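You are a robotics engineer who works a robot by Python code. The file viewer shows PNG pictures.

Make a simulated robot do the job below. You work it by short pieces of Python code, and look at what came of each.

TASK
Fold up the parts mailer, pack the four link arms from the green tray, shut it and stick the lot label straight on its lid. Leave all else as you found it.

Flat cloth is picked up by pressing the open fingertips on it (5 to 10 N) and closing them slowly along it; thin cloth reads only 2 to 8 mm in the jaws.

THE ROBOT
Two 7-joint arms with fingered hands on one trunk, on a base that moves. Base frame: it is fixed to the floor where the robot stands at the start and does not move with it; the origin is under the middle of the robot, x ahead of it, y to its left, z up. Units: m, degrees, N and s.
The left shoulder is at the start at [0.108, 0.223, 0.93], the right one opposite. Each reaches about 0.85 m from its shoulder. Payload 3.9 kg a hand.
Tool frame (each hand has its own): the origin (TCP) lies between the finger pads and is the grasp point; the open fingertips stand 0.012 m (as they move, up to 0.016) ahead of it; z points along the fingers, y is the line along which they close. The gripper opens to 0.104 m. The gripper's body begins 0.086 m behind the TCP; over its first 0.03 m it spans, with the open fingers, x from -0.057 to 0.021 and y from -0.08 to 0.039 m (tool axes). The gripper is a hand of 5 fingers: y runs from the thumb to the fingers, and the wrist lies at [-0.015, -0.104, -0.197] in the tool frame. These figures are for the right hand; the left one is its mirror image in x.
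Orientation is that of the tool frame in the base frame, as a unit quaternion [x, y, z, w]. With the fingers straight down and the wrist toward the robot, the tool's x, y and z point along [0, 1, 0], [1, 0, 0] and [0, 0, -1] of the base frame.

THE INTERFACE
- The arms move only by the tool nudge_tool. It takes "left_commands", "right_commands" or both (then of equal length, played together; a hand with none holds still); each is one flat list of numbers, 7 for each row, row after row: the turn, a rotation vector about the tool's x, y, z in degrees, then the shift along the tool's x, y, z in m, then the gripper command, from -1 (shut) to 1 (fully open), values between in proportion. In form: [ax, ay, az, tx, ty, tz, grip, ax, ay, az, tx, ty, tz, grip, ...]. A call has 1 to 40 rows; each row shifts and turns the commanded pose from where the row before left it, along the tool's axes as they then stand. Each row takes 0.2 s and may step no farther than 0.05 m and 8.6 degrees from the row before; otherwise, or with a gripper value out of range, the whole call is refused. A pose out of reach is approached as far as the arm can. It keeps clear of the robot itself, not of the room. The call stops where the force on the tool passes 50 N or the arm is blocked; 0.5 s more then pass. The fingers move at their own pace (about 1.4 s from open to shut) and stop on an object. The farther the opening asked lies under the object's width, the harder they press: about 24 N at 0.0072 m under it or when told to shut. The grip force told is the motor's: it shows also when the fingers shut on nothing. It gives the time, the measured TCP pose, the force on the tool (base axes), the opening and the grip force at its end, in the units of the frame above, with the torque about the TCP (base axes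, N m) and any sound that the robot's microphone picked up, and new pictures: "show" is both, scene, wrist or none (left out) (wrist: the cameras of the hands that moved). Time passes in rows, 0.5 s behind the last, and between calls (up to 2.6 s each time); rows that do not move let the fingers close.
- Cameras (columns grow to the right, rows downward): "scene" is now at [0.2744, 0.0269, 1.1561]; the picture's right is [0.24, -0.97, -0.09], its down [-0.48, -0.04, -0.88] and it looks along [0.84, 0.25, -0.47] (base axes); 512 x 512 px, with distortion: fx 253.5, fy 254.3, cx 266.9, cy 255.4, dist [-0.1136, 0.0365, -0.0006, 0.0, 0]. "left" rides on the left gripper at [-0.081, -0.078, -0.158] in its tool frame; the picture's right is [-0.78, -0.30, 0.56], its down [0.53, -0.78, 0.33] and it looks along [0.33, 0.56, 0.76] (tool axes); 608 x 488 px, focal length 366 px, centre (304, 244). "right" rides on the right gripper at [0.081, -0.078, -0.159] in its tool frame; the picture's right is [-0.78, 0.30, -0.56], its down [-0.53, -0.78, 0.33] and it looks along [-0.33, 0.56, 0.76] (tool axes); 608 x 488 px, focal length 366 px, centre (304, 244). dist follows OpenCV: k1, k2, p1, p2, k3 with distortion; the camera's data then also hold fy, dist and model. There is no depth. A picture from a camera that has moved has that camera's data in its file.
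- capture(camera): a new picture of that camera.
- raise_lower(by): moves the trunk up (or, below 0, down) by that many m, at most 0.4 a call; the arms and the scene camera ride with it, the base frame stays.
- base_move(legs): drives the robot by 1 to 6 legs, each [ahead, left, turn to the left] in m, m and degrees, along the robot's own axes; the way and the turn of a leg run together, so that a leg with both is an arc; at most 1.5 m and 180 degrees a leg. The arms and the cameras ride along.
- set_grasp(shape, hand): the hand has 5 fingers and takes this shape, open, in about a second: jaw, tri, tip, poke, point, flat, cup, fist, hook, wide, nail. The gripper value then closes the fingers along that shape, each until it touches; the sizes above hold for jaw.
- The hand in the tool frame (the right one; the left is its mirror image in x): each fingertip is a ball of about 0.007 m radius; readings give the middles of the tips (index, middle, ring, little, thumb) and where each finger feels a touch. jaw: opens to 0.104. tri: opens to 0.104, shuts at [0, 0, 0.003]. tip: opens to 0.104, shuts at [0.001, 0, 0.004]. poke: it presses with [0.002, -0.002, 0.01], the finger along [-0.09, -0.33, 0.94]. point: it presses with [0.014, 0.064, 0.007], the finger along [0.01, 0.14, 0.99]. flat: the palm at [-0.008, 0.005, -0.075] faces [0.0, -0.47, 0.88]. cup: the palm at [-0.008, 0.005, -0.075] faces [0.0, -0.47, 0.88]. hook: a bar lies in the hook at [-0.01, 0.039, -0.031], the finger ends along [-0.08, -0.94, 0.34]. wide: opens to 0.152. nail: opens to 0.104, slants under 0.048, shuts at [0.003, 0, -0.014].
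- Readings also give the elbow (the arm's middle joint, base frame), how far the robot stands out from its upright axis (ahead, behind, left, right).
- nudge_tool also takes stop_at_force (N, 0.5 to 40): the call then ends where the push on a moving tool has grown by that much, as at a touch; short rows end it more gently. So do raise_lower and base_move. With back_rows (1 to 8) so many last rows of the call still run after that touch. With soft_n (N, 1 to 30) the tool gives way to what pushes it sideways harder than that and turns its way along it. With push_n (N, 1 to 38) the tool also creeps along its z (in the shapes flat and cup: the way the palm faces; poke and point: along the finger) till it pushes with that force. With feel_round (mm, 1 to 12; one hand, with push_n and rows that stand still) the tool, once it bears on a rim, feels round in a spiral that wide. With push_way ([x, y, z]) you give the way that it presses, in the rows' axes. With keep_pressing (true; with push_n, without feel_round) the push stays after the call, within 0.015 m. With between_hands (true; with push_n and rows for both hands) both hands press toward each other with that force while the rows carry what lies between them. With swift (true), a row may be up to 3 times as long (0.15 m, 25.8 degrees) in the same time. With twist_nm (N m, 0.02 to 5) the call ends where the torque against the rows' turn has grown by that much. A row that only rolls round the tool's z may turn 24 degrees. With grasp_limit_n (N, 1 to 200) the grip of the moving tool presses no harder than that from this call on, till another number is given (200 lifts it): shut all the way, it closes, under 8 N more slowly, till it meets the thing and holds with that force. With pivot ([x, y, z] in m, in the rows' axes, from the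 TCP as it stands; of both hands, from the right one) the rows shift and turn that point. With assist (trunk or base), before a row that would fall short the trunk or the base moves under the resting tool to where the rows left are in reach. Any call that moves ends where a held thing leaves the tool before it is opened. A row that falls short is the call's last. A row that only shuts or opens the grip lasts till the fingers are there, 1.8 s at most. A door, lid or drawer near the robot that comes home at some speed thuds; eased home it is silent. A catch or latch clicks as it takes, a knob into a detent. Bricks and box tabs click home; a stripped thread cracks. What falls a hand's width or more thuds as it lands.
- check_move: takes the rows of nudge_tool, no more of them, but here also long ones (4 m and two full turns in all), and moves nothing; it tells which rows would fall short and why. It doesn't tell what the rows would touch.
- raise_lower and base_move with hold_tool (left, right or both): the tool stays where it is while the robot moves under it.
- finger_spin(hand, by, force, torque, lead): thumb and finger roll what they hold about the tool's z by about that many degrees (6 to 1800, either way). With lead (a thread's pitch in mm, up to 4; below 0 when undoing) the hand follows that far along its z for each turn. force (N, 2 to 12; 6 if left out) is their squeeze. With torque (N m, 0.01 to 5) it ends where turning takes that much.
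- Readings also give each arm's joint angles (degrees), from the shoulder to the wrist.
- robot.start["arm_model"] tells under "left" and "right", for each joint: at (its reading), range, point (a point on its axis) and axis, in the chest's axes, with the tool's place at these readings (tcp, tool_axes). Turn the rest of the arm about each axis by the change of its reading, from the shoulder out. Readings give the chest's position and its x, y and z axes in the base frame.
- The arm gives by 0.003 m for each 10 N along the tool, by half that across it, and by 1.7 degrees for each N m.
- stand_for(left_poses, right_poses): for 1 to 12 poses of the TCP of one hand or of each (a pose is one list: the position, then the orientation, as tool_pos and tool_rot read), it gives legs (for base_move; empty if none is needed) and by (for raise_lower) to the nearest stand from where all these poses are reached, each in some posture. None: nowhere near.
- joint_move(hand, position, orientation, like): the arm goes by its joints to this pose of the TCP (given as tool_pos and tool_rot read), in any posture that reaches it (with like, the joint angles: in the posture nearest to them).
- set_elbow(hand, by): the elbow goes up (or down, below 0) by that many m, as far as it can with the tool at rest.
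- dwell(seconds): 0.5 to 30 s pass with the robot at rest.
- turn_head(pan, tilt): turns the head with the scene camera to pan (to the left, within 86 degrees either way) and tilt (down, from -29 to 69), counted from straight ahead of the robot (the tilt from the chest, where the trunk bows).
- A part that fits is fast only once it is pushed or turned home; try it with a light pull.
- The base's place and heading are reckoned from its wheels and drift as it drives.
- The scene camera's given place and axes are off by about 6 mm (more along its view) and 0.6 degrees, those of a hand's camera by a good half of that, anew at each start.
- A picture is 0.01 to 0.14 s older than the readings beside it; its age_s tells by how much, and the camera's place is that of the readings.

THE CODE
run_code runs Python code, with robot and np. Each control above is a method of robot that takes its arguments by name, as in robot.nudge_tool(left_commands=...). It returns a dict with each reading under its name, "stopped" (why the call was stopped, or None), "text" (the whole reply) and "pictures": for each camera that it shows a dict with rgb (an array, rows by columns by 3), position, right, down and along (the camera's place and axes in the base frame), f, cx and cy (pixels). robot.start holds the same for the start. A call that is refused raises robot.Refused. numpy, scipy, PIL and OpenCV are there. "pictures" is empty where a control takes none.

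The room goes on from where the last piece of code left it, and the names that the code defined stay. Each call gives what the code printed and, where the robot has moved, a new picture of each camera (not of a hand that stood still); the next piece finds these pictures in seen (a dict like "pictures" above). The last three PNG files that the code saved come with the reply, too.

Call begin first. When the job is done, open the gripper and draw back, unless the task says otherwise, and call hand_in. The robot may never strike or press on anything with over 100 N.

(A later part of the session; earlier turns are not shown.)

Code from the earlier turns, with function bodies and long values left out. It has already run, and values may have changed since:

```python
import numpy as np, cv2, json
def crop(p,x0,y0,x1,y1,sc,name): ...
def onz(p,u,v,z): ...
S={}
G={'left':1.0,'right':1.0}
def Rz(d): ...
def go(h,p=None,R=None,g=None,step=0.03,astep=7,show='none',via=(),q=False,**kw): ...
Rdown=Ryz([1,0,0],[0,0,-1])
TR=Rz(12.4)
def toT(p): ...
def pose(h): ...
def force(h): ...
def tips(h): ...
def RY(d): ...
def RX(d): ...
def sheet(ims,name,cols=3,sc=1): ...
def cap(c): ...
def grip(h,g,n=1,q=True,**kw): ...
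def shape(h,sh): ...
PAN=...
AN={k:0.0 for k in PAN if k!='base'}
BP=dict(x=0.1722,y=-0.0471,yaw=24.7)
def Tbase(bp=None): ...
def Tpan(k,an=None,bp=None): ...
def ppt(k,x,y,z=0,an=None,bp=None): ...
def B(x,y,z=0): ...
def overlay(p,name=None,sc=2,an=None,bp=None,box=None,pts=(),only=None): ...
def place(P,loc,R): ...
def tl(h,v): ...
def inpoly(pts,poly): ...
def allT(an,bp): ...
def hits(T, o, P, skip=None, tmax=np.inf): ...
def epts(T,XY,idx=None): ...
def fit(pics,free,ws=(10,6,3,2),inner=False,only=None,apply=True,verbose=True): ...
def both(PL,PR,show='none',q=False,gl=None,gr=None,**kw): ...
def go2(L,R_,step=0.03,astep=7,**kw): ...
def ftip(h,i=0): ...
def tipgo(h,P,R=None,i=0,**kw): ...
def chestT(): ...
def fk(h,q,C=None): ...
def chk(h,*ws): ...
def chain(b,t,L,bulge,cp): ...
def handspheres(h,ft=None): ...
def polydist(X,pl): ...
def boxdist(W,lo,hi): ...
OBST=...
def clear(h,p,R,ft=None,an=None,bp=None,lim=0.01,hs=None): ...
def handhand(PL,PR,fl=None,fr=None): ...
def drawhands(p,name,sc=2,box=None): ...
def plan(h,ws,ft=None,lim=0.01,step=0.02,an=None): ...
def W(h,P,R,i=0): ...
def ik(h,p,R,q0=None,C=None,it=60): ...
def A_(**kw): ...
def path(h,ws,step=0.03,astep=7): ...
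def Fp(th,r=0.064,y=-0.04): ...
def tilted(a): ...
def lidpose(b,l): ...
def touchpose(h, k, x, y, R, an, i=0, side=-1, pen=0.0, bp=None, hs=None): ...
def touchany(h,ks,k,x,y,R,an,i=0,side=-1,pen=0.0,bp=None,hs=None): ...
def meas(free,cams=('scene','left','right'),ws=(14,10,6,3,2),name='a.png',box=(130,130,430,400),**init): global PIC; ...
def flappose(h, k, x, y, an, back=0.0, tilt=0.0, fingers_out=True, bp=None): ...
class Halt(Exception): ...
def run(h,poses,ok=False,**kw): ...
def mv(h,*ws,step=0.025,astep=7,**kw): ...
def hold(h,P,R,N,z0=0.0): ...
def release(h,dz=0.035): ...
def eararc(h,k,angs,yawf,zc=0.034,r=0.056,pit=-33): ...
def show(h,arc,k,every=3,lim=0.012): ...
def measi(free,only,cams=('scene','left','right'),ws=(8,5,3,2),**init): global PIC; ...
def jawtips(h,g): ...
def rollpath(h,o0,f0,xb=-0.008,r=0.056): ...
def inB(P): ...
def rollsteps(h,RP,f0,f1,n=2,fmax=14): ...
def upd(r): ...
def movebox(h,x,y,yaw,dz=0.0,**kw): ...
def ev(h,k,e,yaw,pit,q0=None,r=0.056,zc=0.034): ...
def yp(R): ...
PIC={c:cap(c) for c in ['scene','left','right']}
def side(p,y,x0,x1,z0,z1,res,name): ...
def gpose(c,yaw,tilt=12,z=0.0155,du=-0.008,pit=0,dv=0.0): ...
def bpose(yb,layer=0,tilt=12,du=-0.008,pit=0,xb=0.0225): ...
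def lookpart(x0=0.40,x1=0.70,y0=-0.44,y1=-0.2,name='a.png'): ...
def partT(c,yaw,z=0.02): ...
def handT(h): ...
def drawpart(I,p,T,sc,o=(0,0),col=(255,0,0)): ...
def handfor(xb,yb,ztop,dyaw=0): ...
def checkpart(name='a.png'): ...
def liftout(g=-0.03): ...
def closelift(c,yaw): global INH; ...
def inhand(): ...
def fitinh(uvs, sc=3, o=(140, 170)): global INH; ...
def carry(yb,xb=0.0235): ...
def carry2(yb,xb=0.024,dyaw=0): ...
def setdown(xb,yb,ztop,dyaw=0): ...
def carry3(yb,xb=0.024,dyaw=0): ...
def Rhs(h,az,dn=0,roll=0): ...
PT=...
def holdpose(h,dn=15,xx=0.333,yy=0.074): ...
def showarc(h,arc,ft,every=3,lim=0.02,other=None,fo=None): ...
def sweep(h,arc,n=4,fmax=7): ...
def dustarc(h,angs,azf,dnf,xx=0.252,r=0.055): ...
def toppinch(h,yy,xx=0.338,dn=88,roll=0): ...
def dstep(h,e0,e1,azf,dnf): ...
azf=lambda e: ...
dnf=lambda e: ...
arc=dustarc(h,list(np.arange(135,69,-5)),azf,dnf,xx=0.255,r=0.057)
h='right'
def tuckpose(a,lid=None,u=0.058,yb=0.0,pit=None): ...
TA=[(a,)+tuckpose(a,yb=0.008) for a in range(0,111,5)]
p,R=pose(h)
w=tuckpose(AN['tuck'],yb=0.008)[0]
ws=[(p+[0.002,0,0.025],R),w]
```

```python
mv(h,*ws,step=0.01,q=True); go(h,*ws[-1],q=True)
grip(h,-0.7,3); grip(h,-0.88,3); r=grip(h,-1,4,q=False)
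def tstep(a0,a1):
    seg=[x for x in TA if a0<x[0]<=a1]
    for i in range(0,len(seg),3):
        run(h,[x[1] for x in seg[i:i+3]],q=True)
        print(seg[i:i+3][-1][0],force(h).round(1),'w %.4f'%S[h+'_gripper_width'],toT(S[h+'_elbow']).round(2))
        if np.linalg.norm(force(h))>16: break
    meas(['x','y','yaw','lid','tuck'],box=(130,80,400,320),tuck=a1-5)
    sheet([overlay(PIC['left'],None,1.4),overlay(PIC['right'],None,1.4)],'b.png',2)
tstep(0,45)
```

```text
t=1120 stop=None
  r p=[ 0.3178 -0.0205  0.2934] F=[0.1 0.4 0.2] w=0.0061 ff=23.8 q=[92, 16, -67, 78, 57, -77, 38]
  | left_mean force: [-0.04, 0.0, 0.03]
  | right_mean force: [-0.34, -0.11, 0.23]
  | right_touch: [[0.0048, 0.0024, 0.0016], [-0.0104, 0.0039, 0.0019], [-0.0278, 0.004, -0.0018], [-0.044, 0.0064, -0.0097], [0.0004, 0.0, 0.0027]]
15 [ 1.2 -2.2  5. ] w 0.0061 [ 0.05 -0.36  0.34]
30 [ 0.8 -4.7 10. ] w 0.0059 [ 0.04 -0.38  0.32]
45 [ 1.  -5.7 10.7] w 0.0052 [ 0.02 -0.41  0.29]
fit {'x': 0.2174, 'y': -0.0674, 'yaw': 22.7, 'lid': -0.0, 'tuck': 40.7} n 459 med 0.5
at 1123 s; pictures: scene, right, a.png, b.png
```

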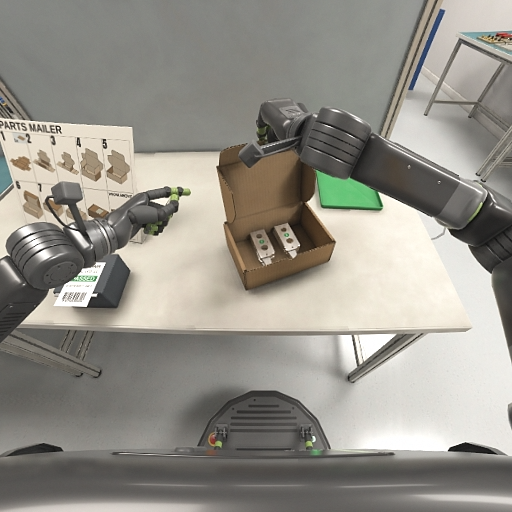

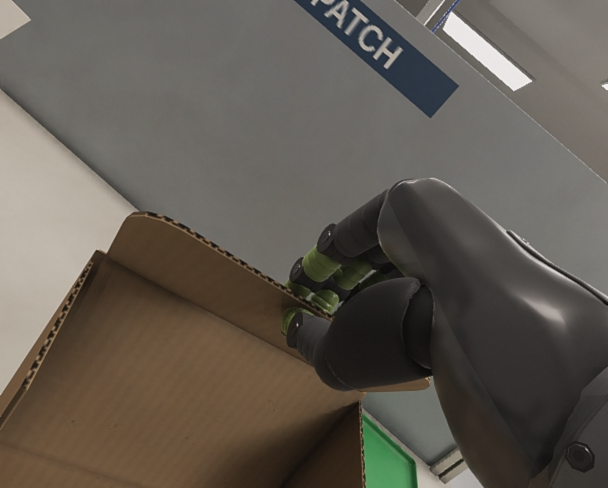

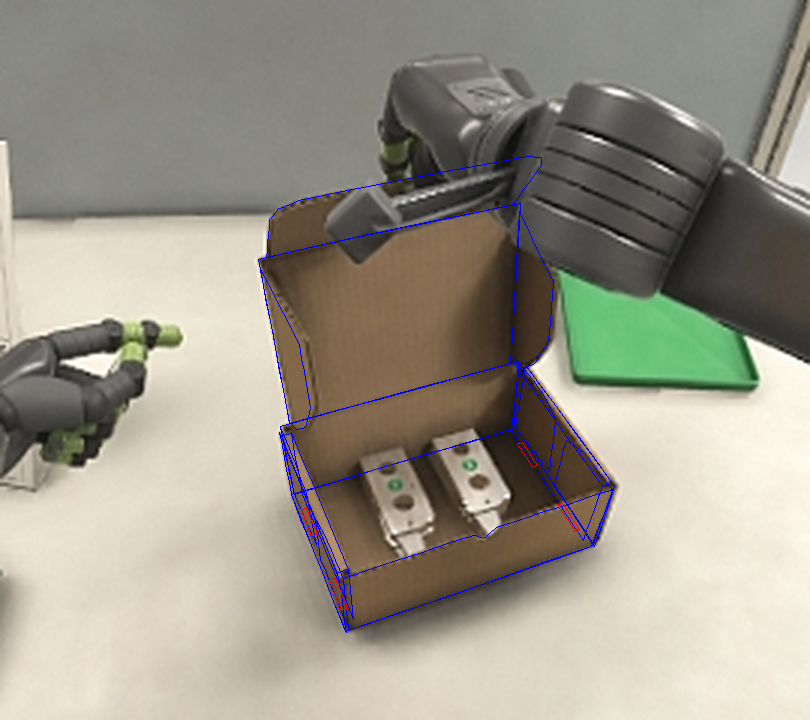

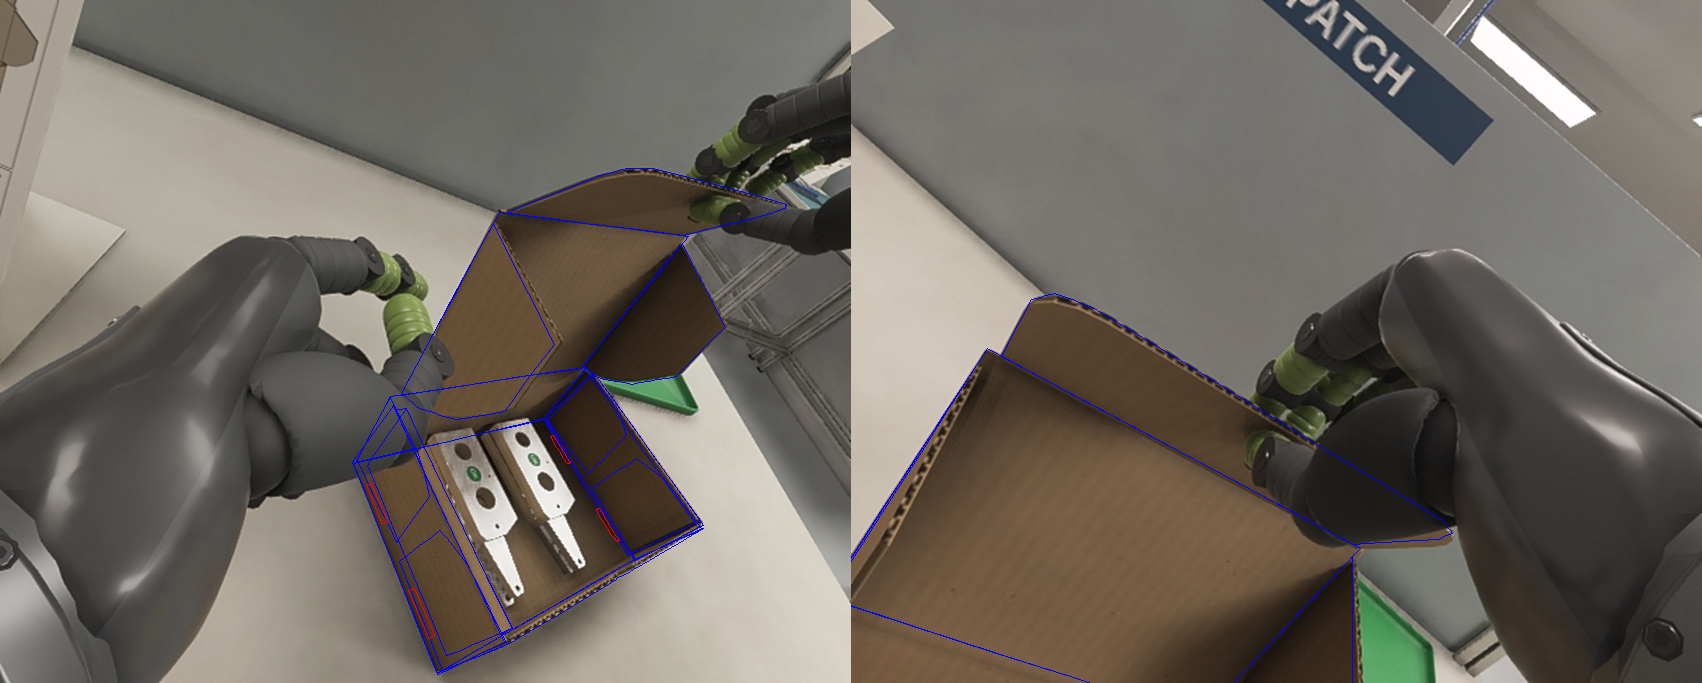

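```python
AN['lid']=-0.3
print(inB(pose(h)[0]))
yb=inB(pose(h)[0])[0][1]-0.001
TA=[(a,)+tuckpose(a,yb=yb) for a in range(0,111,5)]
tstep(45,75)
tstep(75,105)
```

```text
[[0.0657 0.0052 0.2768]]
60 [ 0.9 -3.4  7.7] w 0.0048 [ 0.01 -0.42  0.26]
75 [ 0.3 -4.1  5.1] w 0.0043 [-0.01 -0.43  0.22]
fit {'x': 0.2178, 'y': -0.0666, 'yaw': 23.0, 'lid': -1.4, 'tuck': 73.3} n 434 med 0.73
90 [ 0.5 -3.5  5.9] w 0.0043 [-0.03 -0.43  0.19]
105 [ 0.1 -2.5  5.2] w 0.0041 [-0.06 -0.42  0.15]
fit {'x': 0.2175, 'y': -0.0658, 'yaw': 23.3, 'lid': -3.1, 'tuck': 100.0} n 408 med 0.26
at 1127 s; pictures: scene, right, a.png, b.png
```

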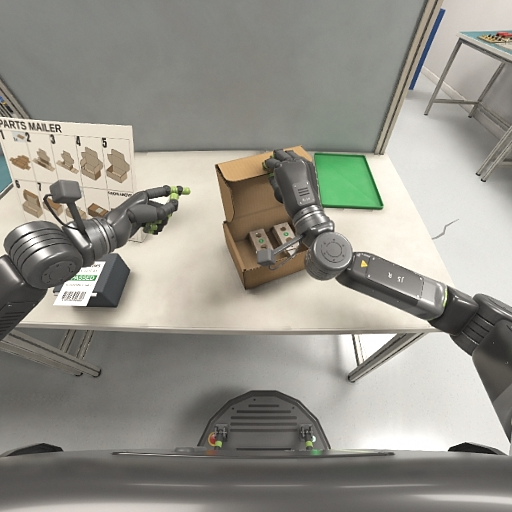

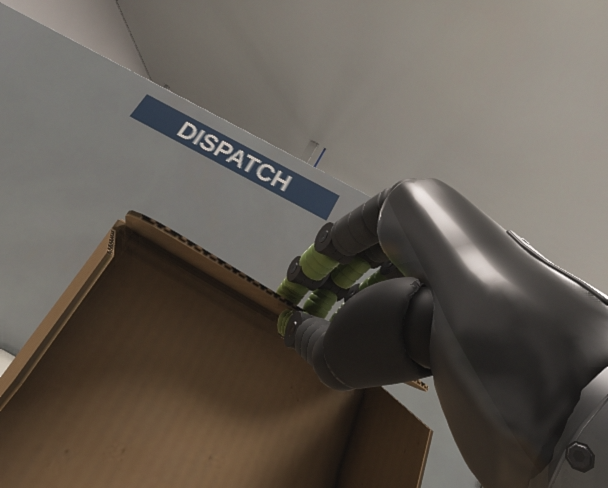

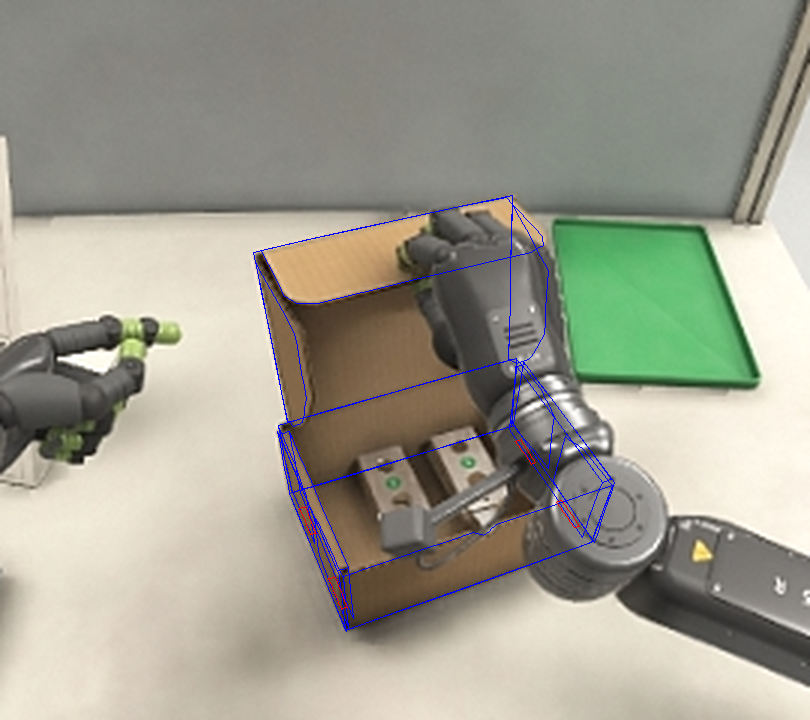

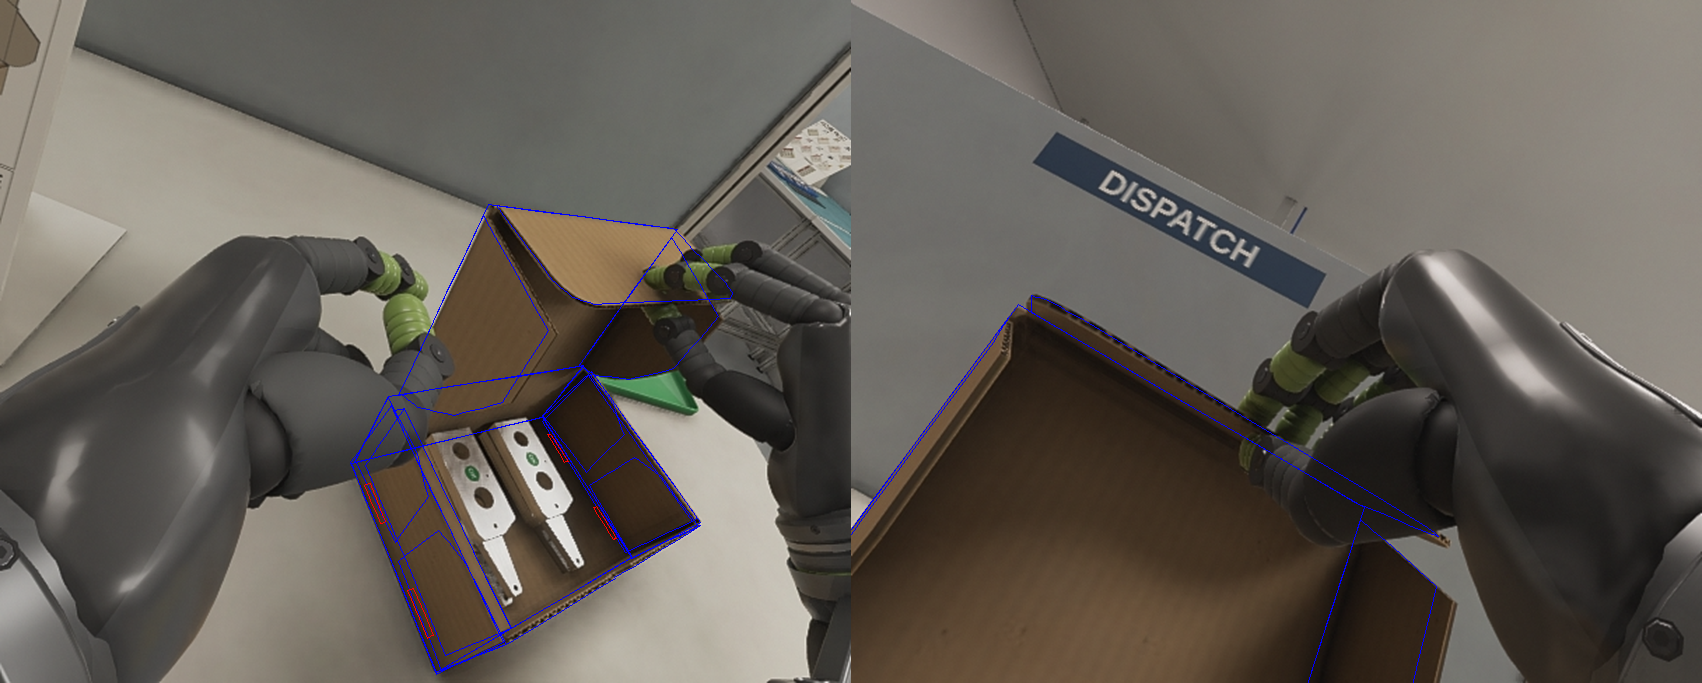

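```python
for a in (90,80,70,60):
    run(h,[x[1] for x in TA if a<=x[0]<=a+5][::-1],q=True); r=grip(h,G[h],3)
    print(a,(TR.T@np.array(S['right_mean force'])).round(1),S['right_torque'])
grip(h,-0.55,5)
meas(['x','y','yaw','lid','tuck'],box=(130,80,400,320),tuck=60)
print(clear(h,*pose(h),lim=0.03),'right_touch' in S['text'])
```

```text
90 [ 0.3 -1.5  3.9] [0.1, -0.12, -0.04]
80 [-0.7  1.2  3. ] [0.01, -0.14, 0.02]
70 [-0.9  1.8  1.8] [-0.09, -0.12, 0.03]
60 [-0.4  1.4  0.5] [-0.06, -0.08, 0.03]
fit {'x': 0.2192, 'y': -0.0653, 'yaw': 21.0, 'lid': 0.3, 'tuck': 57.7} n 505 med 0.73
{'tuck': ('ind3', 7)} False
at 1136 s; pictures: scene, right, a.png
```

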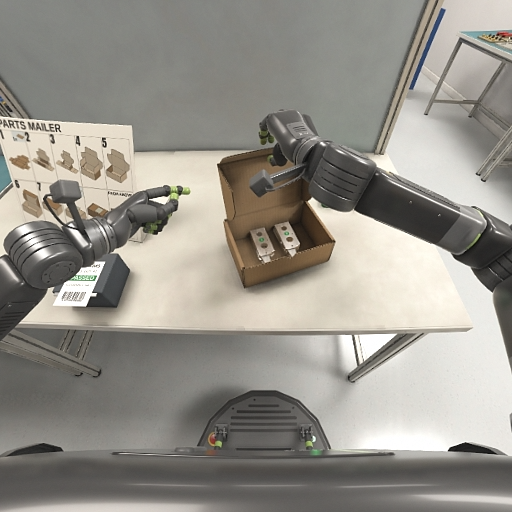

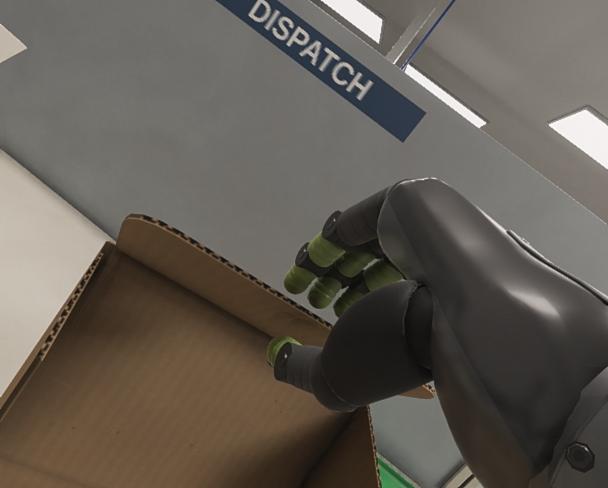

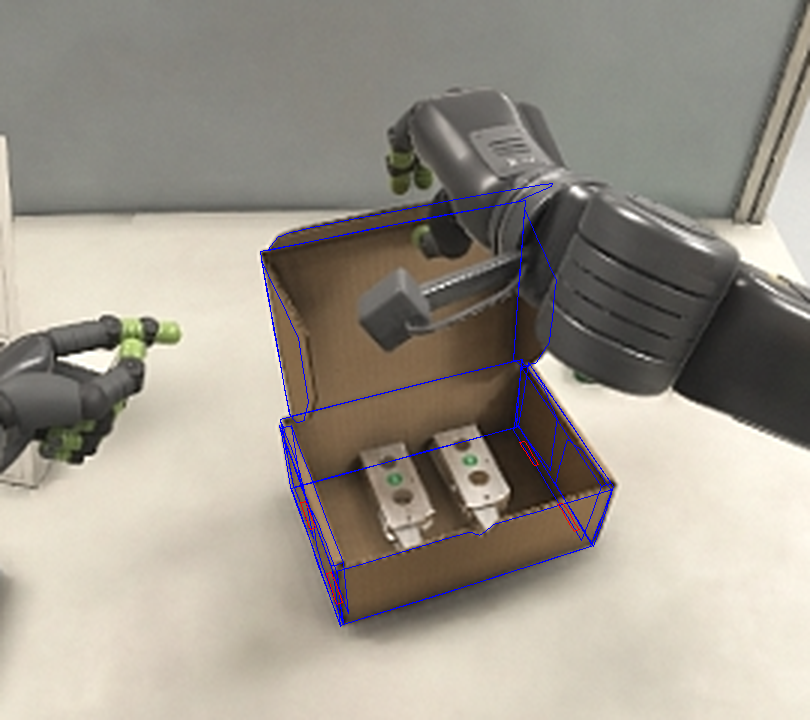

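```python
h='right'
p,R=pose(h); d=Tpan('tuck')[:3,0]
mv(h,(p+d*0.045,R),step=0.01,q=True)
RB0=Rz(BP['yaw']+30)@RY(-25)@Rdown
ws=[(B(-0.16,-0.10,0.22),RB0)]
plan(h,ws,lim=0.03)
mv(h,*ws,q=True)
shape(h,'point'); grip(h,1,2)
meas(['x','y','yaw','lid','tuck','dL','dR','B','F'],box=(130,80,400,320))
def touchtip(h,k,x,y,R,an,ks=None):
    C,rr,Nm=handspheres(h,PT[h]); Ts=allT(an,BP); n=-Ts[k][:3,2]
    base=place(ppt(k,x,y,0,an),PT[h][0],R); Ti=np.linalg.inv(Ts[k]); sel=np.array([s.startswith('ind') for s in Nm])
    for d in np.arange(0.04,-0.005,-0.0005):
        dd=polydist((base+n*d+C[sel]@R.T)@Ti[:3,:3].T+Ti[:3,3],PAN[k][3])-rr[sel]
        if dd.min()<=0: break
    P=base+n*d; m=(9,'')
    for kk in PAN:
        Ti=np.linalg.inv(Ts[kk]); th=polydist((P+C[~sel]@R.T)@Ti[:3,:3].T+Ti[:3,3],PAN[kk][3])-rr[~sel]
        if th.min()<m[0]: m=(round(th.min(),3),kk+':'+str(Nm[~sel][th.argmin()]))
    return (P,R),(str(Nm[sel][dd.argmin()]),round(d,4),m)
def Apose(tot,Bw=None,x=0.288,y=0.035):
    Bw=min(89,AN['B']+max(0,tot-84)*0.25) if Bw is None else Bw
    an=A_(B=Bw,lid=tot-Bw); tilt=np.interp(tot,[80,135,180],[32,8,0]); pit=np.interp(tot,[80,180],[-22,-15])
    R=Rz(BP['yaw'])@RY(tilt)@Rz(-90)@RY(pit)@Rdown
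    w,info=touchtip('left','lid',x,y,R,an); return w,an,info
q=None
for tot in (78,90,105,120,135,150,165,180):
    w,an,info=Apose(tot); q,er,a,pts=ik('left',*w,q)
    print(tot,w[0].round(3),q.round().astype(int),round(er,3),info,{k:v for k,v in clear('left',*w,an=an,lim=0.04).items() if k in OBST})
```

```text
[ 0.106 -0.216  0.223] [ 79  82 -74 132  92 -32  -1] e0.000 {'tuck': ('mid3', 22)} ('th2', 'ind2', 301)
fit {'x': 0.2191, 'y': -0.067, 'yaw': 21.3, 'lid': 2.4, 'tuck': 56.2, 'dL': 98.2, 'dR': 93.8, 'B': 81.9, 'F': 88.8} n 669 med 0.5
78 [0.301 0.065 0.181] [ 72  20 -43  41 109 -84 -40] 0.0 ('ind3', np.float64(0.009), (np.float64(-0.009), 'lid:th2')) {'card2': ('wrist', -13)}
90 [0.276 0.055 0.187] [ 67  25 -43  58 108 -79 -33] 0.0 ('ind3', np.float64(0.009), (np.float64(-0.008), 'lid:th2')) {'card2': ('wrist', 9)}
105 [0.242 0.043 0.186] [ 63  31 -44  75 104 -73 -28] 0.0 ('ind3', np.float64(0.009), (np.float64(-0.006), 'lid:th2')) {}
120 [0.212 0.031 0.177] [ 60  35 -45  89  99 -67 -24] 0.0 ('ind3', np.float64(0.009), (np.float64(-0.004), 'lid:th2')) {}
135 [0.188 0.022 0.161] [ 57  38 -47  99  92 -63 -21] 0.0 ('ind3', np.float64(0.009), (np.float64(-0.002), 'lid:th2')) {}
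150 [0.168 0.015 0.137] [ 54  39 -49 104  86 -60 -18] 0.0 ('ind3', np.float64(0.009), (np.float64(0.001), 'lid:th2')) {}
165 [0.154 0.01  0.107] [ 51  40 -52 108  81 -57 -17] 0.0 ('ind3', np.float64(0.0085), (np.float64(0.003), 'lid:th2')) {}
180 [0.149 0.008 0.076] [ 48  40 -54 109  75 -54 -18] 0.0 ('ind3', np.float64(0.009), (np.float64(0.007), 'lid:th2')) {}
at 1144 s; pictures: scene, right, a.png
```

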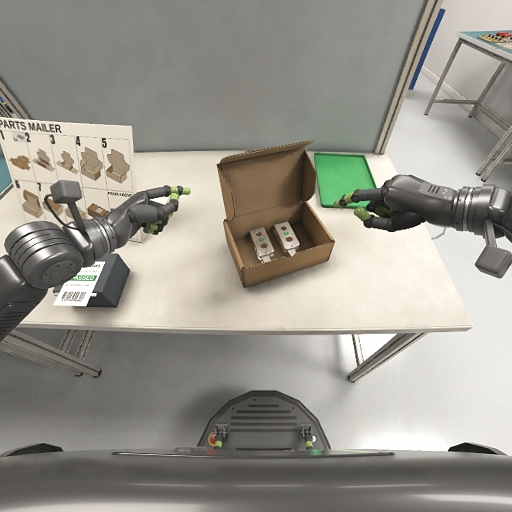

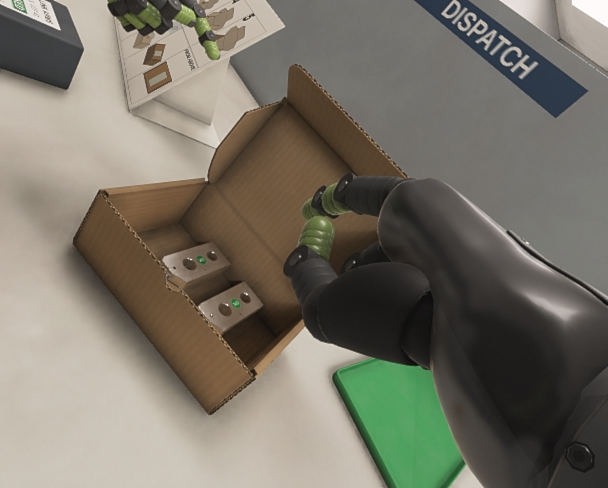

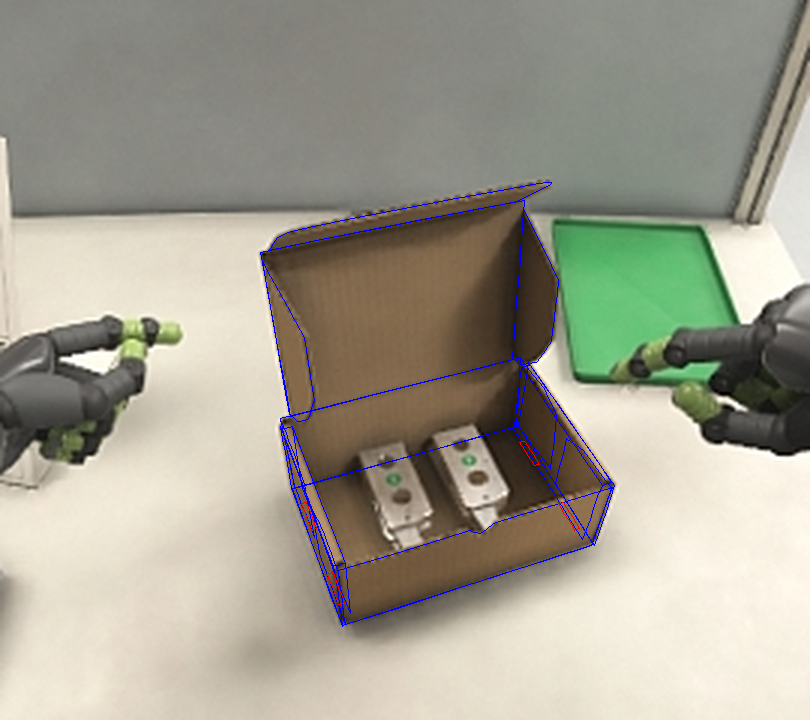

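```python
AN['B']=83.5;AN['lid']=0.8
B0=AN['B']
def Apose(tot,Bw=None,x=0.288,y=0.072,tuck=None):
    Bw=min(89,B0+max(0,tot-84)*0.25) if Bw is None else Bw
    an=A_(B=Bw,lid=tot-Bw,tuck=AN['tuck'] if tuck is None else tuck); tilt=np.interp(tot,[80,140,180],[78,22,-5]); pit=np.interp(tot,[80,140,180],[-50,-16,-6])
    R=Rz(BP['yaw'])@RY(tilt)@Rz(-90)@RY(pit)@Rdown
    w,info=touchtip('left','lid',x,y,R,an); return w,an,info
q=None
for tot in (76,90,105,120,135,150,165,180):
    w,an,info=Apose(tot); q,er,a,pts=ik('left',*w,q)
    print(tot,w[0].round(3),q.round().astype(int),round(er,3),pts[3].round(2),info,{k:v for k,v in clear('left',*w,an=an,lim=0.06).items() if k in OBST})
def Bpose(tot,a,Bw=89,u=0.054,y=-0.004):
    an=A_(B=Bw,lid=tot-Bw,tuck=a); R=Rz(BP['yaw']+32)@RY(np.interp(tot+a,[200,255],[-8,-26]))@Rdown
    w,info=touchtip('right','tuck',0.308+u,y,R,an); return w,an,info
q=None
for tot,a in [(142,52),(142,70),(142,90),(142,107),(148,107),(154,106)]:
    w,an,info=Bpose(tot,a); q,er,_,pts=ik('right',*w,q)
    print(tot,a,w[0].round(3),q.round().astype(int),round(er,3),info,handhand(Apose(tot)[0],w),'tip',inB(ppt('tuck',0.383,0,0,an)).round(4),clear('right',*w,an=an,lim=0.012))
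```

```text
76 [0.255 0.067 0.183] [ 42  30 -28  71 124 -60   0] 0.0 [-0.08  0.34  0.14] ('ind3', np.float64(0.009), (np.float64(-0.001), 'dL:th3')) {'disp': ('wrist', 30), 'card0': ('wrist', 22), 'card1': ('wrist', 15)}
90 [0.23  0.062 0.184] [ 43  31 -29  75 123 -64  -6] 0.0 [-0.08  0.35  0.14] ('ind3', np.float64(0.0085), (np.float64(0.0), 'dL:th3')) {'disp': ('wrist', 45), 'card0': ('wrist', 40), 'card1': ('wrist', 15)}
105 [0.204 0.059 0.179] [ 45  33 -31  78 119 -69 -13] 0.0 [-0.07  0.35  0.16] ('ind3', np.float64(0.0085), (np.float64(0.004), 'dL:th3')) {'card1': ('wrist', 24)}
120 [0.185 0.056 0.17 ] [ 48  35 -34  84 112 -72 -18] 0.0 [-0.07  0.36  0.17] ('ind3', np.float64(0.009), (np.float64(0.008), 'lid:th3')) {'card1': ('wrist', 53)}
135 [0.168 0.054 0.157] [ 51  37 -38  92 104 -73 -20] 0.0 [-0.06  0.37  0.19] ('ind3', np.float64(0.009), (np.float64(0.012), 'lid:th3')) {}
150 [0.152 0.049 0.138] [ 51  40 -42 101  94 -70 -19] 0.0 [-0.07  0.38  0.19] ('ind3', np.float64(0.009), (np.float64(0.016), 'lid:th3')) {}
165 [0.14  0.046 0.114] [ 50  41 -46 109  83 -68 -17] 0.0 [-0.08  0.39  0.19] ('ind3', np.float64(0.009), (np.float64(0.018), 'lid:th3')) {}
180 [0.135 0.044 0.087] [ 48  42 -51 115  69 -66 -14] 0.0 [-0.08  0.39  0.18] ('ind3', np.float64(0.009), (np.float64(0.016), 'sL:th2')) {}
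142 52 [ 0.107 -0.164  0.163] [ 78  63 -76 129  76 -52  16] 0.0 ('ind3', np.float64(0.009), (np.float64(0.029), 'tuck:mid1')) ('ind3', 'ind3', 92) tip [[-0.1134 -0.      0.1548]] {'tuck': ('ind3', 1)}
142 70 [ 0.111 -0.162  0.142] [ 74  65 -77 129  71 -45  16] 0.0 ('ind3', np.float64(0.009), (np.float64(0.032), 'tuck:ring1')) ('ind3', 'ind2', 89) tip [[-0.1042 -0.      0.1332]] {'tuck': ('ind3', 1)}
142 90 [ 0.122 -0.156  0.119] [ 67  66 -78 127  64 -33  15] 0.0 ('ind3', np.float64(0.0085), (np.float64(0.031), 'tuck:ring1')) ('ind3', 'ind2', 85) tip [[-0.0868 -0.      0.1139]] {'tuck': ('ind3', 0)}
142 107 [ 0.135 -0.15   0.103] [ 63  65 -79 124  58 -24  16] 0.0 ('ind3', np.float64(0.009), (np.float64(0.031), 'tuck:ring1')) ('ind3', 'ind2', 81) tip [[-0.0675 -0.      0.1029]] {'tuck': ('ind3', 0)}
148 107 [ 0.131 -0.151  0.086] [ 58  66 -78 124  53 -20  17] 0.0 ('ind3', np.float64(0.009), (np.float64(0.03), 'tuck:ring1')) ('ind3', 'ind2', 80) tip [[-0.0691  0.      0.0876]] {'tuck': ('ind3', 0)}
154 106 [ 0.129 -0.152  0.07 ] [ 56  65 -78 123  50 -18  18] 0.0 ('ind3', np.float64(0.0085), (np.float64(0.024), 'F:ring1')) ('ind3', 'ind2', 80) tip [[-0.0703  0.      0.0723]] {'F': ('ind3', 9), 'tuck': ('ind3', 0)}
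at 1144 s; pictures: none, as the robot has not moved
```

```python
best=[]
an=A_(B=83.5,lid=-6)
for tilt in (45,55,65,75):
  for pit in (-50,-40,-30,-20):
    for y,x in ((0.08,0.29),(0.088,0.29),(0.075,0.297)):
        R=Rz(BP['yaw'])@RY(tilt)@Rz(-90)@RY(pit)@Rdown
        w,info=touchtip('left','lid',x,y,R,an); c=clear('left',*w,an=an,lim=0.08)
        ob=min([v[1] for k,v in c.items() if k in OBST]+[80])
        best.append((min(info[2][0]*1000*3,ob),tilt,pit,y,x,info[2],ob))
for b in sorted(best,key=lambda b:-b[0])[:8]: print(b)
p=cap('scene'); print(onz(p,134,235,0), onz(p,169,197,0))
crop(p,0,100,200,330,4,'a.png')
```

```text
(21, 75, -50, 0.088, 0.29, (np.float64(0.015), 'dL:th3'), 21)
(18, 75, -50, 0.08, 0.29, (np.float64(0.007), 'dL:th3'), 18)
(11, 65, -50, 0.088, 0.29, (np.float64(0.015), 'dL:th3'), 11)
(9, 65, -50, 0.08, 0.29, (np.float64(0.007), 'dL:th3'), 9)
(np.float64(6.0), 75, -50, 0.075, 0.297, (np.float64(0.002), 'dL:th3'), 14)
(5, 65, -50, 0.075, 0.297, (np.float64(0.002), 'dL:th3'), 5)
(3, 55, -50, 0.088, 0.29, (np.float64(0.015), 'dL:th3'), 3)
(0, 55, -50, 0.08, 0.29, (np.float64(0.007), 'dL:th3'), 0)
[0.2759 0.3485 0.    ] [0.4444 0.2852 0.    ]
at 1144 s; pictures: a.png
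```

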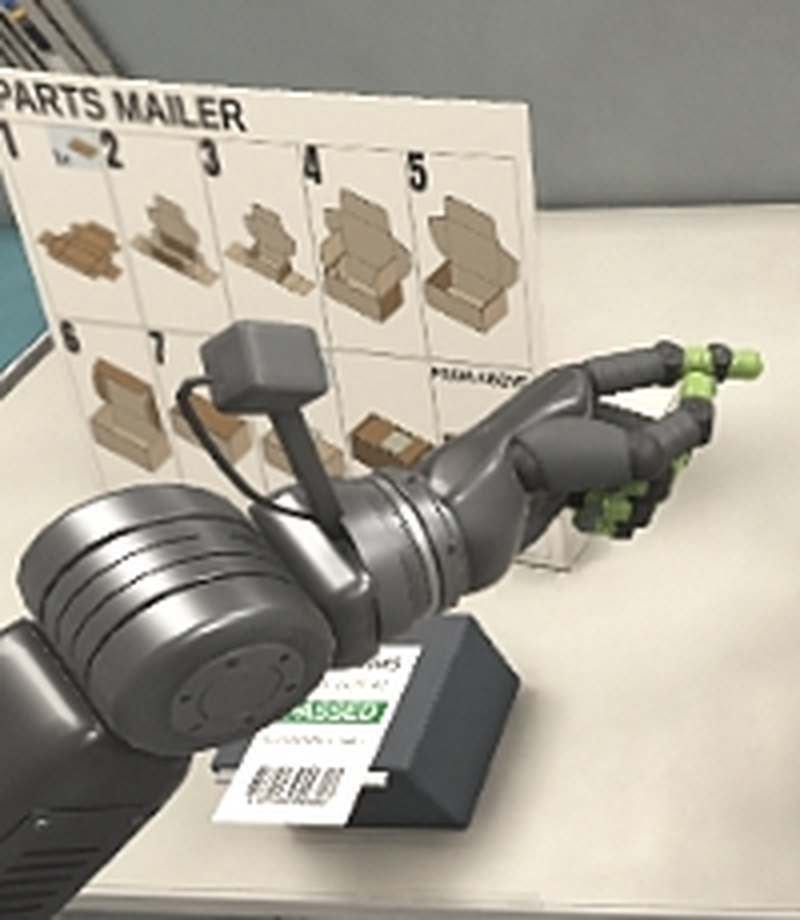

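```python
def Bpose(tot,a,Bw=None,u=0.060,y=-0.002):
    Bw=min(89,B0+max(0,tot-84)*0.25) if Bw is None else Bw
    an=A_(B=Bw,lid=tot-Bw,tuck=a); s_=tot+a
    R=Rz(BP['yaw']+np.interp(s_,[135,230],[50,35]))@RY(np.interp(s_,[135,200,255],[5,-8,-22]))@Rdown
    w,info=touchtip('right','tuck',0.308+u,y,R,an); return w,an,info
ST=[(82,52),(84,56),(90,59),(95,62),(102,65),(110,69),(118,74),(125,78),(132,83),(138,88)]
q=None
for tot,a in ST+[(140,107),(150,107),(153,106)]:
    w,an,info=Bpose(tot,a); q,er,_,pts=ik('right',*w,q)
    print(tot,a,w[0].round(3),q.round().astype(int),round(er,3),info,'tip',inB(ppt('tuck',0.383,0,0,an)).round(4),clear('right',*w,an=an,lim=0.012))
w=Bpose(*ST[0])[0]
ws=[(w[0]+[-0.05,-0.06,0.04],w[1]),(w[0]+[0,0,0.03],w[1]),w]
plan('right',ws,lim=0.02); chk('right',*ws,*[Bpose(*s)[0] for s in ST[1:]])
```

```text
82 52 [ 0.28  -0.107  0.286] [ 98  23 -74  63 103 -82 -28] 0.0 ('ind3', np.float64(0.0085), (np.float64(0.016), 'tuck:th3')) tip [[0.055 0.    0.283]] {'tuck': ('ind3', 1)}
84 56 [ 0.27  -0.11   0.282] [ 97  26 -73  68 102 -80 -25] 0.0 ('ind3', np.float64(0.0085), (np.float64(0.017), 'tuck:th3')) tip [[0.0444 0.     0.2779]] {'tuck': ('ind3', 1)}
90 59 [ 0.246 -0.119  0.274] [ 95  32 -73  79 102 -77 -20] 0.0 ('ind3', np.float64(0.0085), (np.float64(0.019), 'tuck:th3')) tip [[0.0197 0.     0.2693]] {'tuck': ('ind3', 1)}
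95 62 [ 0.226 -0.126  0.266] [ 94  36 -73  87 101 -74 -16] 0.0 ('ind3', np.float64(0.009), (np.float64(0.021), 'tuck:th3')) tip [[0.     0.     0.2596]] {'tuck': ('ind3', 1)}
102 65 [ 0.2   -0.135  0.251] [ 91  42 -72  96  99 -70 -11] 0.0 ('ind3', np.float64(0.0085), (np.float64(0.023), 'tuck:th3')) tip [[-0.0247  0.      0.2445]] {'tuck': ('ind3', 1)}
110 69 [ 0.175 -0.143  0.231] [ 88  48 -72 106  97 -65  -7] 0.0 ('ind3', np.float64(0.009), (np.float64(0.026), 'tuck:th3')) tip [[-0.0482  0.      0.2232]] {'tuck': ('ind3', 1)}
118 74 [ 0.154 -0.15   0.206] [ 84  54 -73 113  93 -59  -3] 0.0 ('ind3', np.float64(0.009), (np.float64(0.028), 'tuck:mid1')) tip [[-0.0659  0.      0.1977]] {'tuck': ('ind3', 1)}
125 78 [ 0.14  -0.154  0.182] [ 80  58 -74 119  88 -53   0] 0.0 ('ind3', np.float64(0.009), (np.float64(0.029), 'tuck:ring1')) tip [[-0.0773 -0.      0.1744]] {'tuck': ('ind3', 1)}
132 83 [ 0.129 -0.157  0.155] [ 75  62 -75 123  82 -46   3] 0.0 ('ind3', np.float64(0.009), (np.float64(0.029), 'tuck:ring1')) tip [[-0.0841  0.      0.1492]] {'tuck': ('ind3', 1)}
138 88 [ 0.123 -0.157  0.131] [ 71  64 -77 125  75 -40   6] 0.0 ('ind3', np.float64(0.009), (np.float64(0.029), 'tuck:ring1')) tip [[-0.0859 -0.      0.1271]] {'tuck': ('ind3', 1)}
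140 107 [ 0.135 -0.151  0.107] [ 65  64 -78 123  70 -30   6] 0.0 ('ind3', np.float64(0.009), (np.float64(0.028), 'tuck:ring1')) tip [[-0.0666 -0.      0.108 ]] {'tuck': ('ind3', 0)}
150 107 [ 0.13  -0.152  0.079] [ 61  64 -79 122  65 -24   5] 0.0 ('ind3', np.float64(0.009), (np.float64(0.027), 'F:ring1')) tip [[-0.0692 -0.      0.0824]] {'tuck': ('ind3', 0)}
153 106 [ 0.129 -0.153  0.071] [ 60  64 -80 121  64 -23   5] 0.0 ('ind3', np.float64(0.009), (np.float64(0.023), 'F:ring1')) tip [[-0.0705  0.      0.0749]] {'F': ('ind3', 7), 'tuck': ('ind3', 0)}
[ 0.23  -0.167  0.326] [101  35 -72  76 107 -86 -24] e0.000 {} ('ind3', 'ind3', 233)
[ 0.28  -0.107  0.316] [102  21 -74  59 104 -84 -29] e0.000 {} ('ind3', 'ind3', 191)
[ 0.28  -0.107  0.286] [ 99  23 -75  63 103 -81 -28] e0.000 {'tuck': ('ind3', 11)} ('ind3', 'ind3', 179)
every row is in reach
at 1144 s; pictures: scene
```

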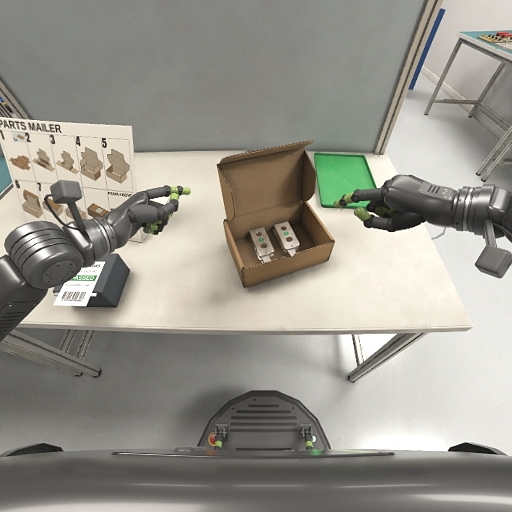

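```python
h='right'
mv(h,*ws[:2],q=True); go(h,*ws[2],step=0.005,q=True)
def bstep(states,fmax=9):
    for s in states:
        w,an,info=Bpose(*s); mv(h,w,step=0.008,q=True)
        print(s,force(h).round(1),S.get('right_touch',[None])[0] if 'right_touch' in S['text'] else None)
        if np.linalg.norm(force(h))>fmax: break
    meas(['x','y','yaw','lid','tuck','B'],box=(150,100,400,320),B=an['B'],lid=an['lid'],tuck=an['tuck'])
    sheet([overlay(PIC['left'],None,1.4),overlay(PIC['right'],None,1.4)],'b.png',2)
bstep(ST[1:6])
```

```text
(84, 56) [-0.2  0.2 -0.8] None
(90, 59) [ 0.6 -0.1 -0.4] [0.0158, 0.0616, 0.006]
(95, 62) [ 0.2  0.8 -0.1] None
(102, 65) [-0.1 -0.1  0.3] [0.015, 0.0621, 0.0062]
(110, 69) [0.1 0.1 1.2] [0.0143, 0.0621, 0.0053]
fit {'x': 0.22, 'y': -0.066, 'yaw': 21.3, 'lid': 11.2, 'tuck': 75.0, 'B': 91.9} n 596 med 0.53
at 1155 s; pictures: scene, right, a.png, b.png
```

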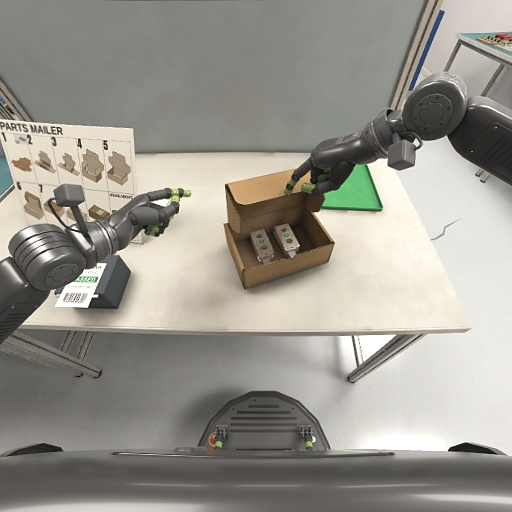

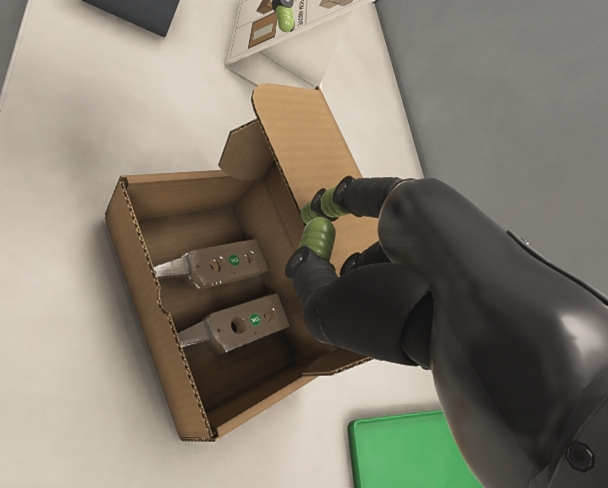

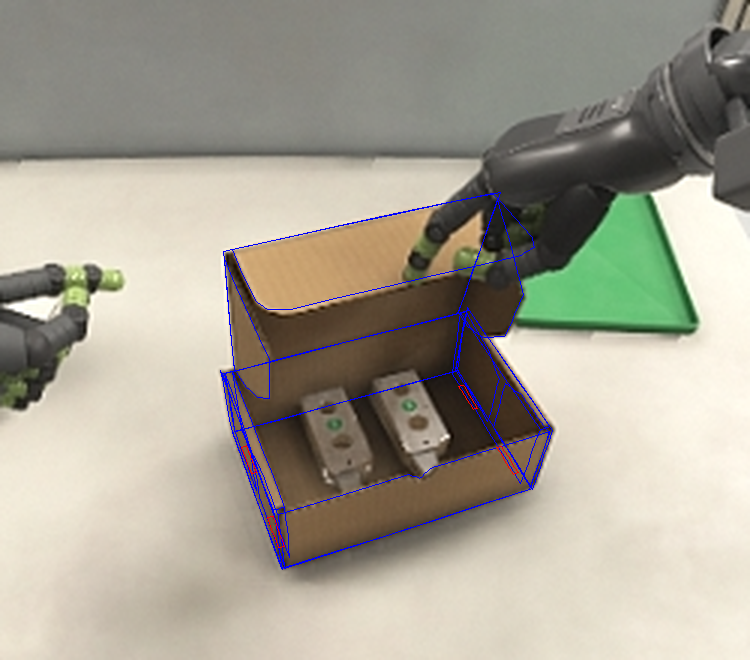

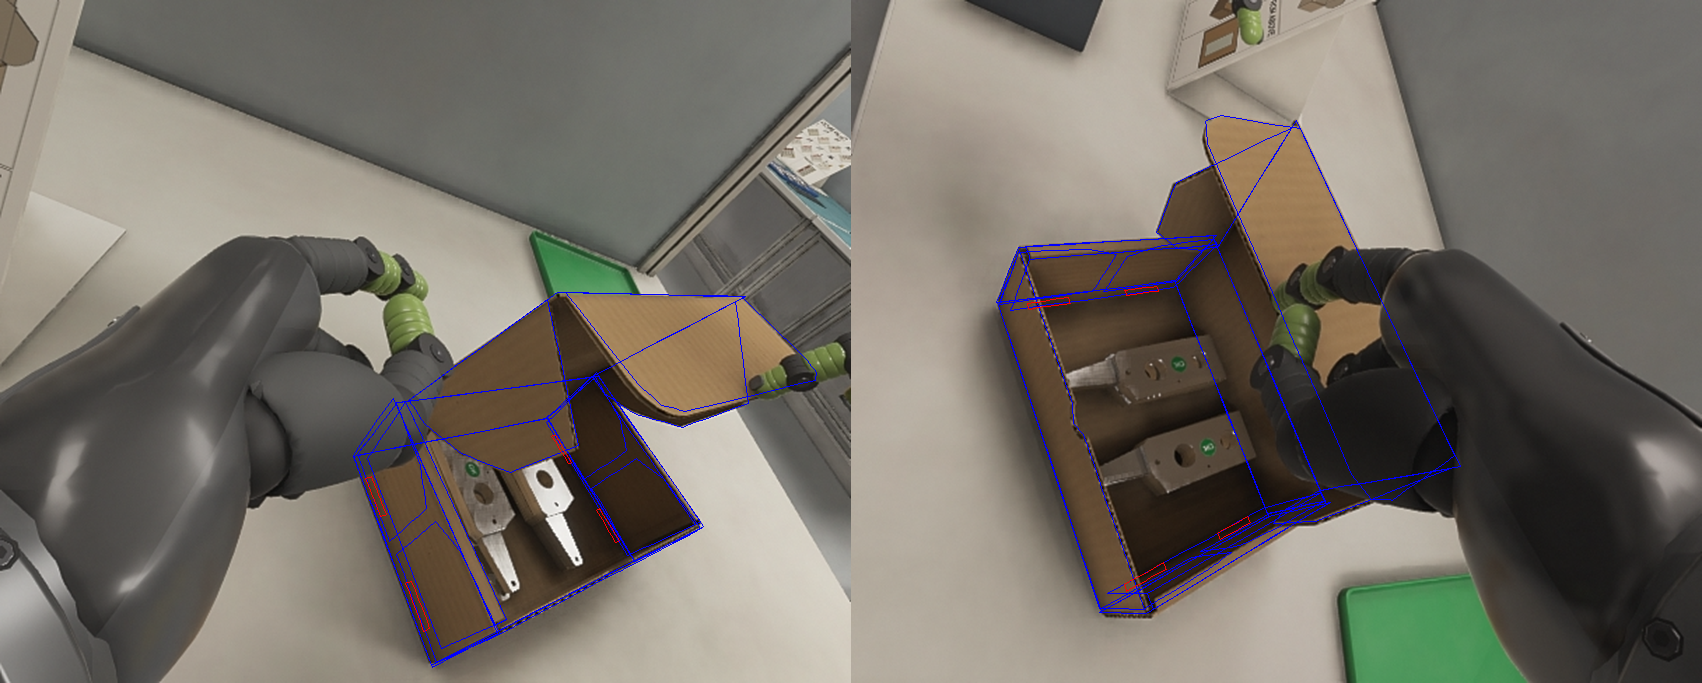

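```python
print('u of right tip',(np.linalg.inv(Tpan('tuck'))@np.append(tips('right')[0],1))[:3]-[0.308,0,0])
def Apose(tot,Bw=None,x=0.288,y=0.082,tuck=None):
    Bw=AN['B'] if Bw is None else Bw
    an=A_(B=Bw,lid=tot-Bw,tuck=AN['tuck'] if tuck is None else tuck); tilt=np.interp(tot,[80,140,180],[78,22,-5]); pit=np.interp(tot,[80,140,180],[-54,-18,-6])
    R=Rz(BP['yaw'])@RY(tilt)@Rz(-90)@RY(pit)@Rdown
    w,info=touchtip('left','lid',x,y,R,an); return w,an,info
tot=AN['B']+AN['lid']
w,an,info=Apose(tot); n=-Tpan('lid')[:3,2]; yb_=Tbase()[:3,1]
print(info)
ws=[(w[0]+n*0.008+yb_*0.06+[0,0,0.015],w[1]),(w[0]+n*0.008,w[1]),w]
plan('left',ws,lim=0.04); chk('left',*ws,*[Apose(t)[0] for t in range(110,181,10)])
```

```text
u of right tip [ 0.0742 -0.0029 -0.0019]
('ind3', np.float64(0.0085), (np.float64(0.011), 'dL:th3'))
[0.184 0.123 0.195] [ 39  41 -25  83 126 -70 -14] e0.000 {'lid': ('ind3', 33), 'dL': ('ind3', 33), 'tuck': ('ind3', 39)} ('ind3', 'ind2', 157)
[0.206 0.068 0.18 ] [ 42  35 -30  80 121 -65 -14] e0.000 {'lid': ('ind3', 8), 'tuck': ('ind3', 17), 'dL': ('ind3', 12), 'card1': ('wrist', 29)} ('ind3', 'ind3', 114)
[0.198 0.065 0.178] [ 41  35 -30  82 121 -64 -13] e0.000 {'lid': ('ind3', 0), 'tuck': ('ind3', 15), 'dL': ('th3', 11), 'card1': ('wrist', 35)} ('ind3', 'ind3', 109)
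every row is in reach
at 1155 s; pictures: scene
```

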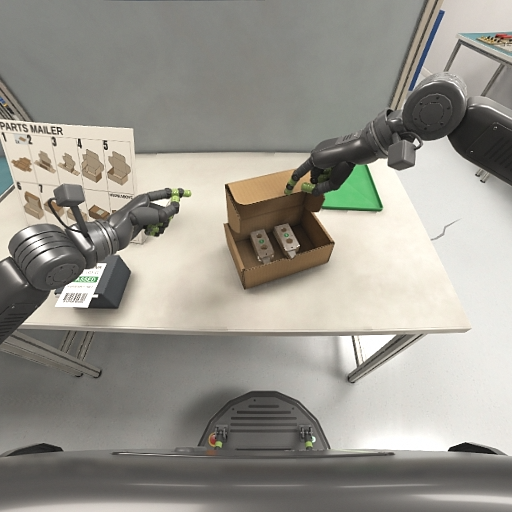

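```python
mv('left',ws[0],q=True); print(toT(S['left_elbow']).round(3),pose('left')[0])
mv('left',ws[1],step=0.008,q=True); print(toT(S['left_elbow']).round(3))
mv('left',Apose(tot+2)[0],Apose(tot+5)[0],step=0.004,q=True)
print(force('left'),'left_touch' in S['text'],force('right'),'right_touch' in S['text'])
p,R=pose('right')
mv('right',(p+[-0.004,-0.002,0.02],R),(p+[-0.04,-0.02,0.05],R),(B(-0.15,-0.10,0.22),R),step=0.012,q=True)
meas(['x','y','yaw','lid','tuck','B','dL','dR'],box=(150,100,400,320),lid=AN['lid']+5,tuck=57)
sheet([overlay(PIC['left'],None,1.4),overlay(PIC['right'],None,1.4)],'b.png',2)
print(force('left'))
```

```text
[-0.111  0.397  0.159] [0.1844 0.1268 0.1952]
[-0.085  0.36   0.145]
[ 2.2463 -0.4939  0.1   ] True [-0.0526 -0.7051  0.1   ] True
fit {'x': 0.2205, 'y': -0.0662, 'yaw': 21.6, 'lid': 15.7, 'tuck': 64.5, 'B': 90.7, 'dL': 97.8, 'dR': 93.5} n 526 med 0.57
[2.0919 0.6663 0.6   ]
at 1167 s; pictures: scene, right, left, a.png, b.png
```

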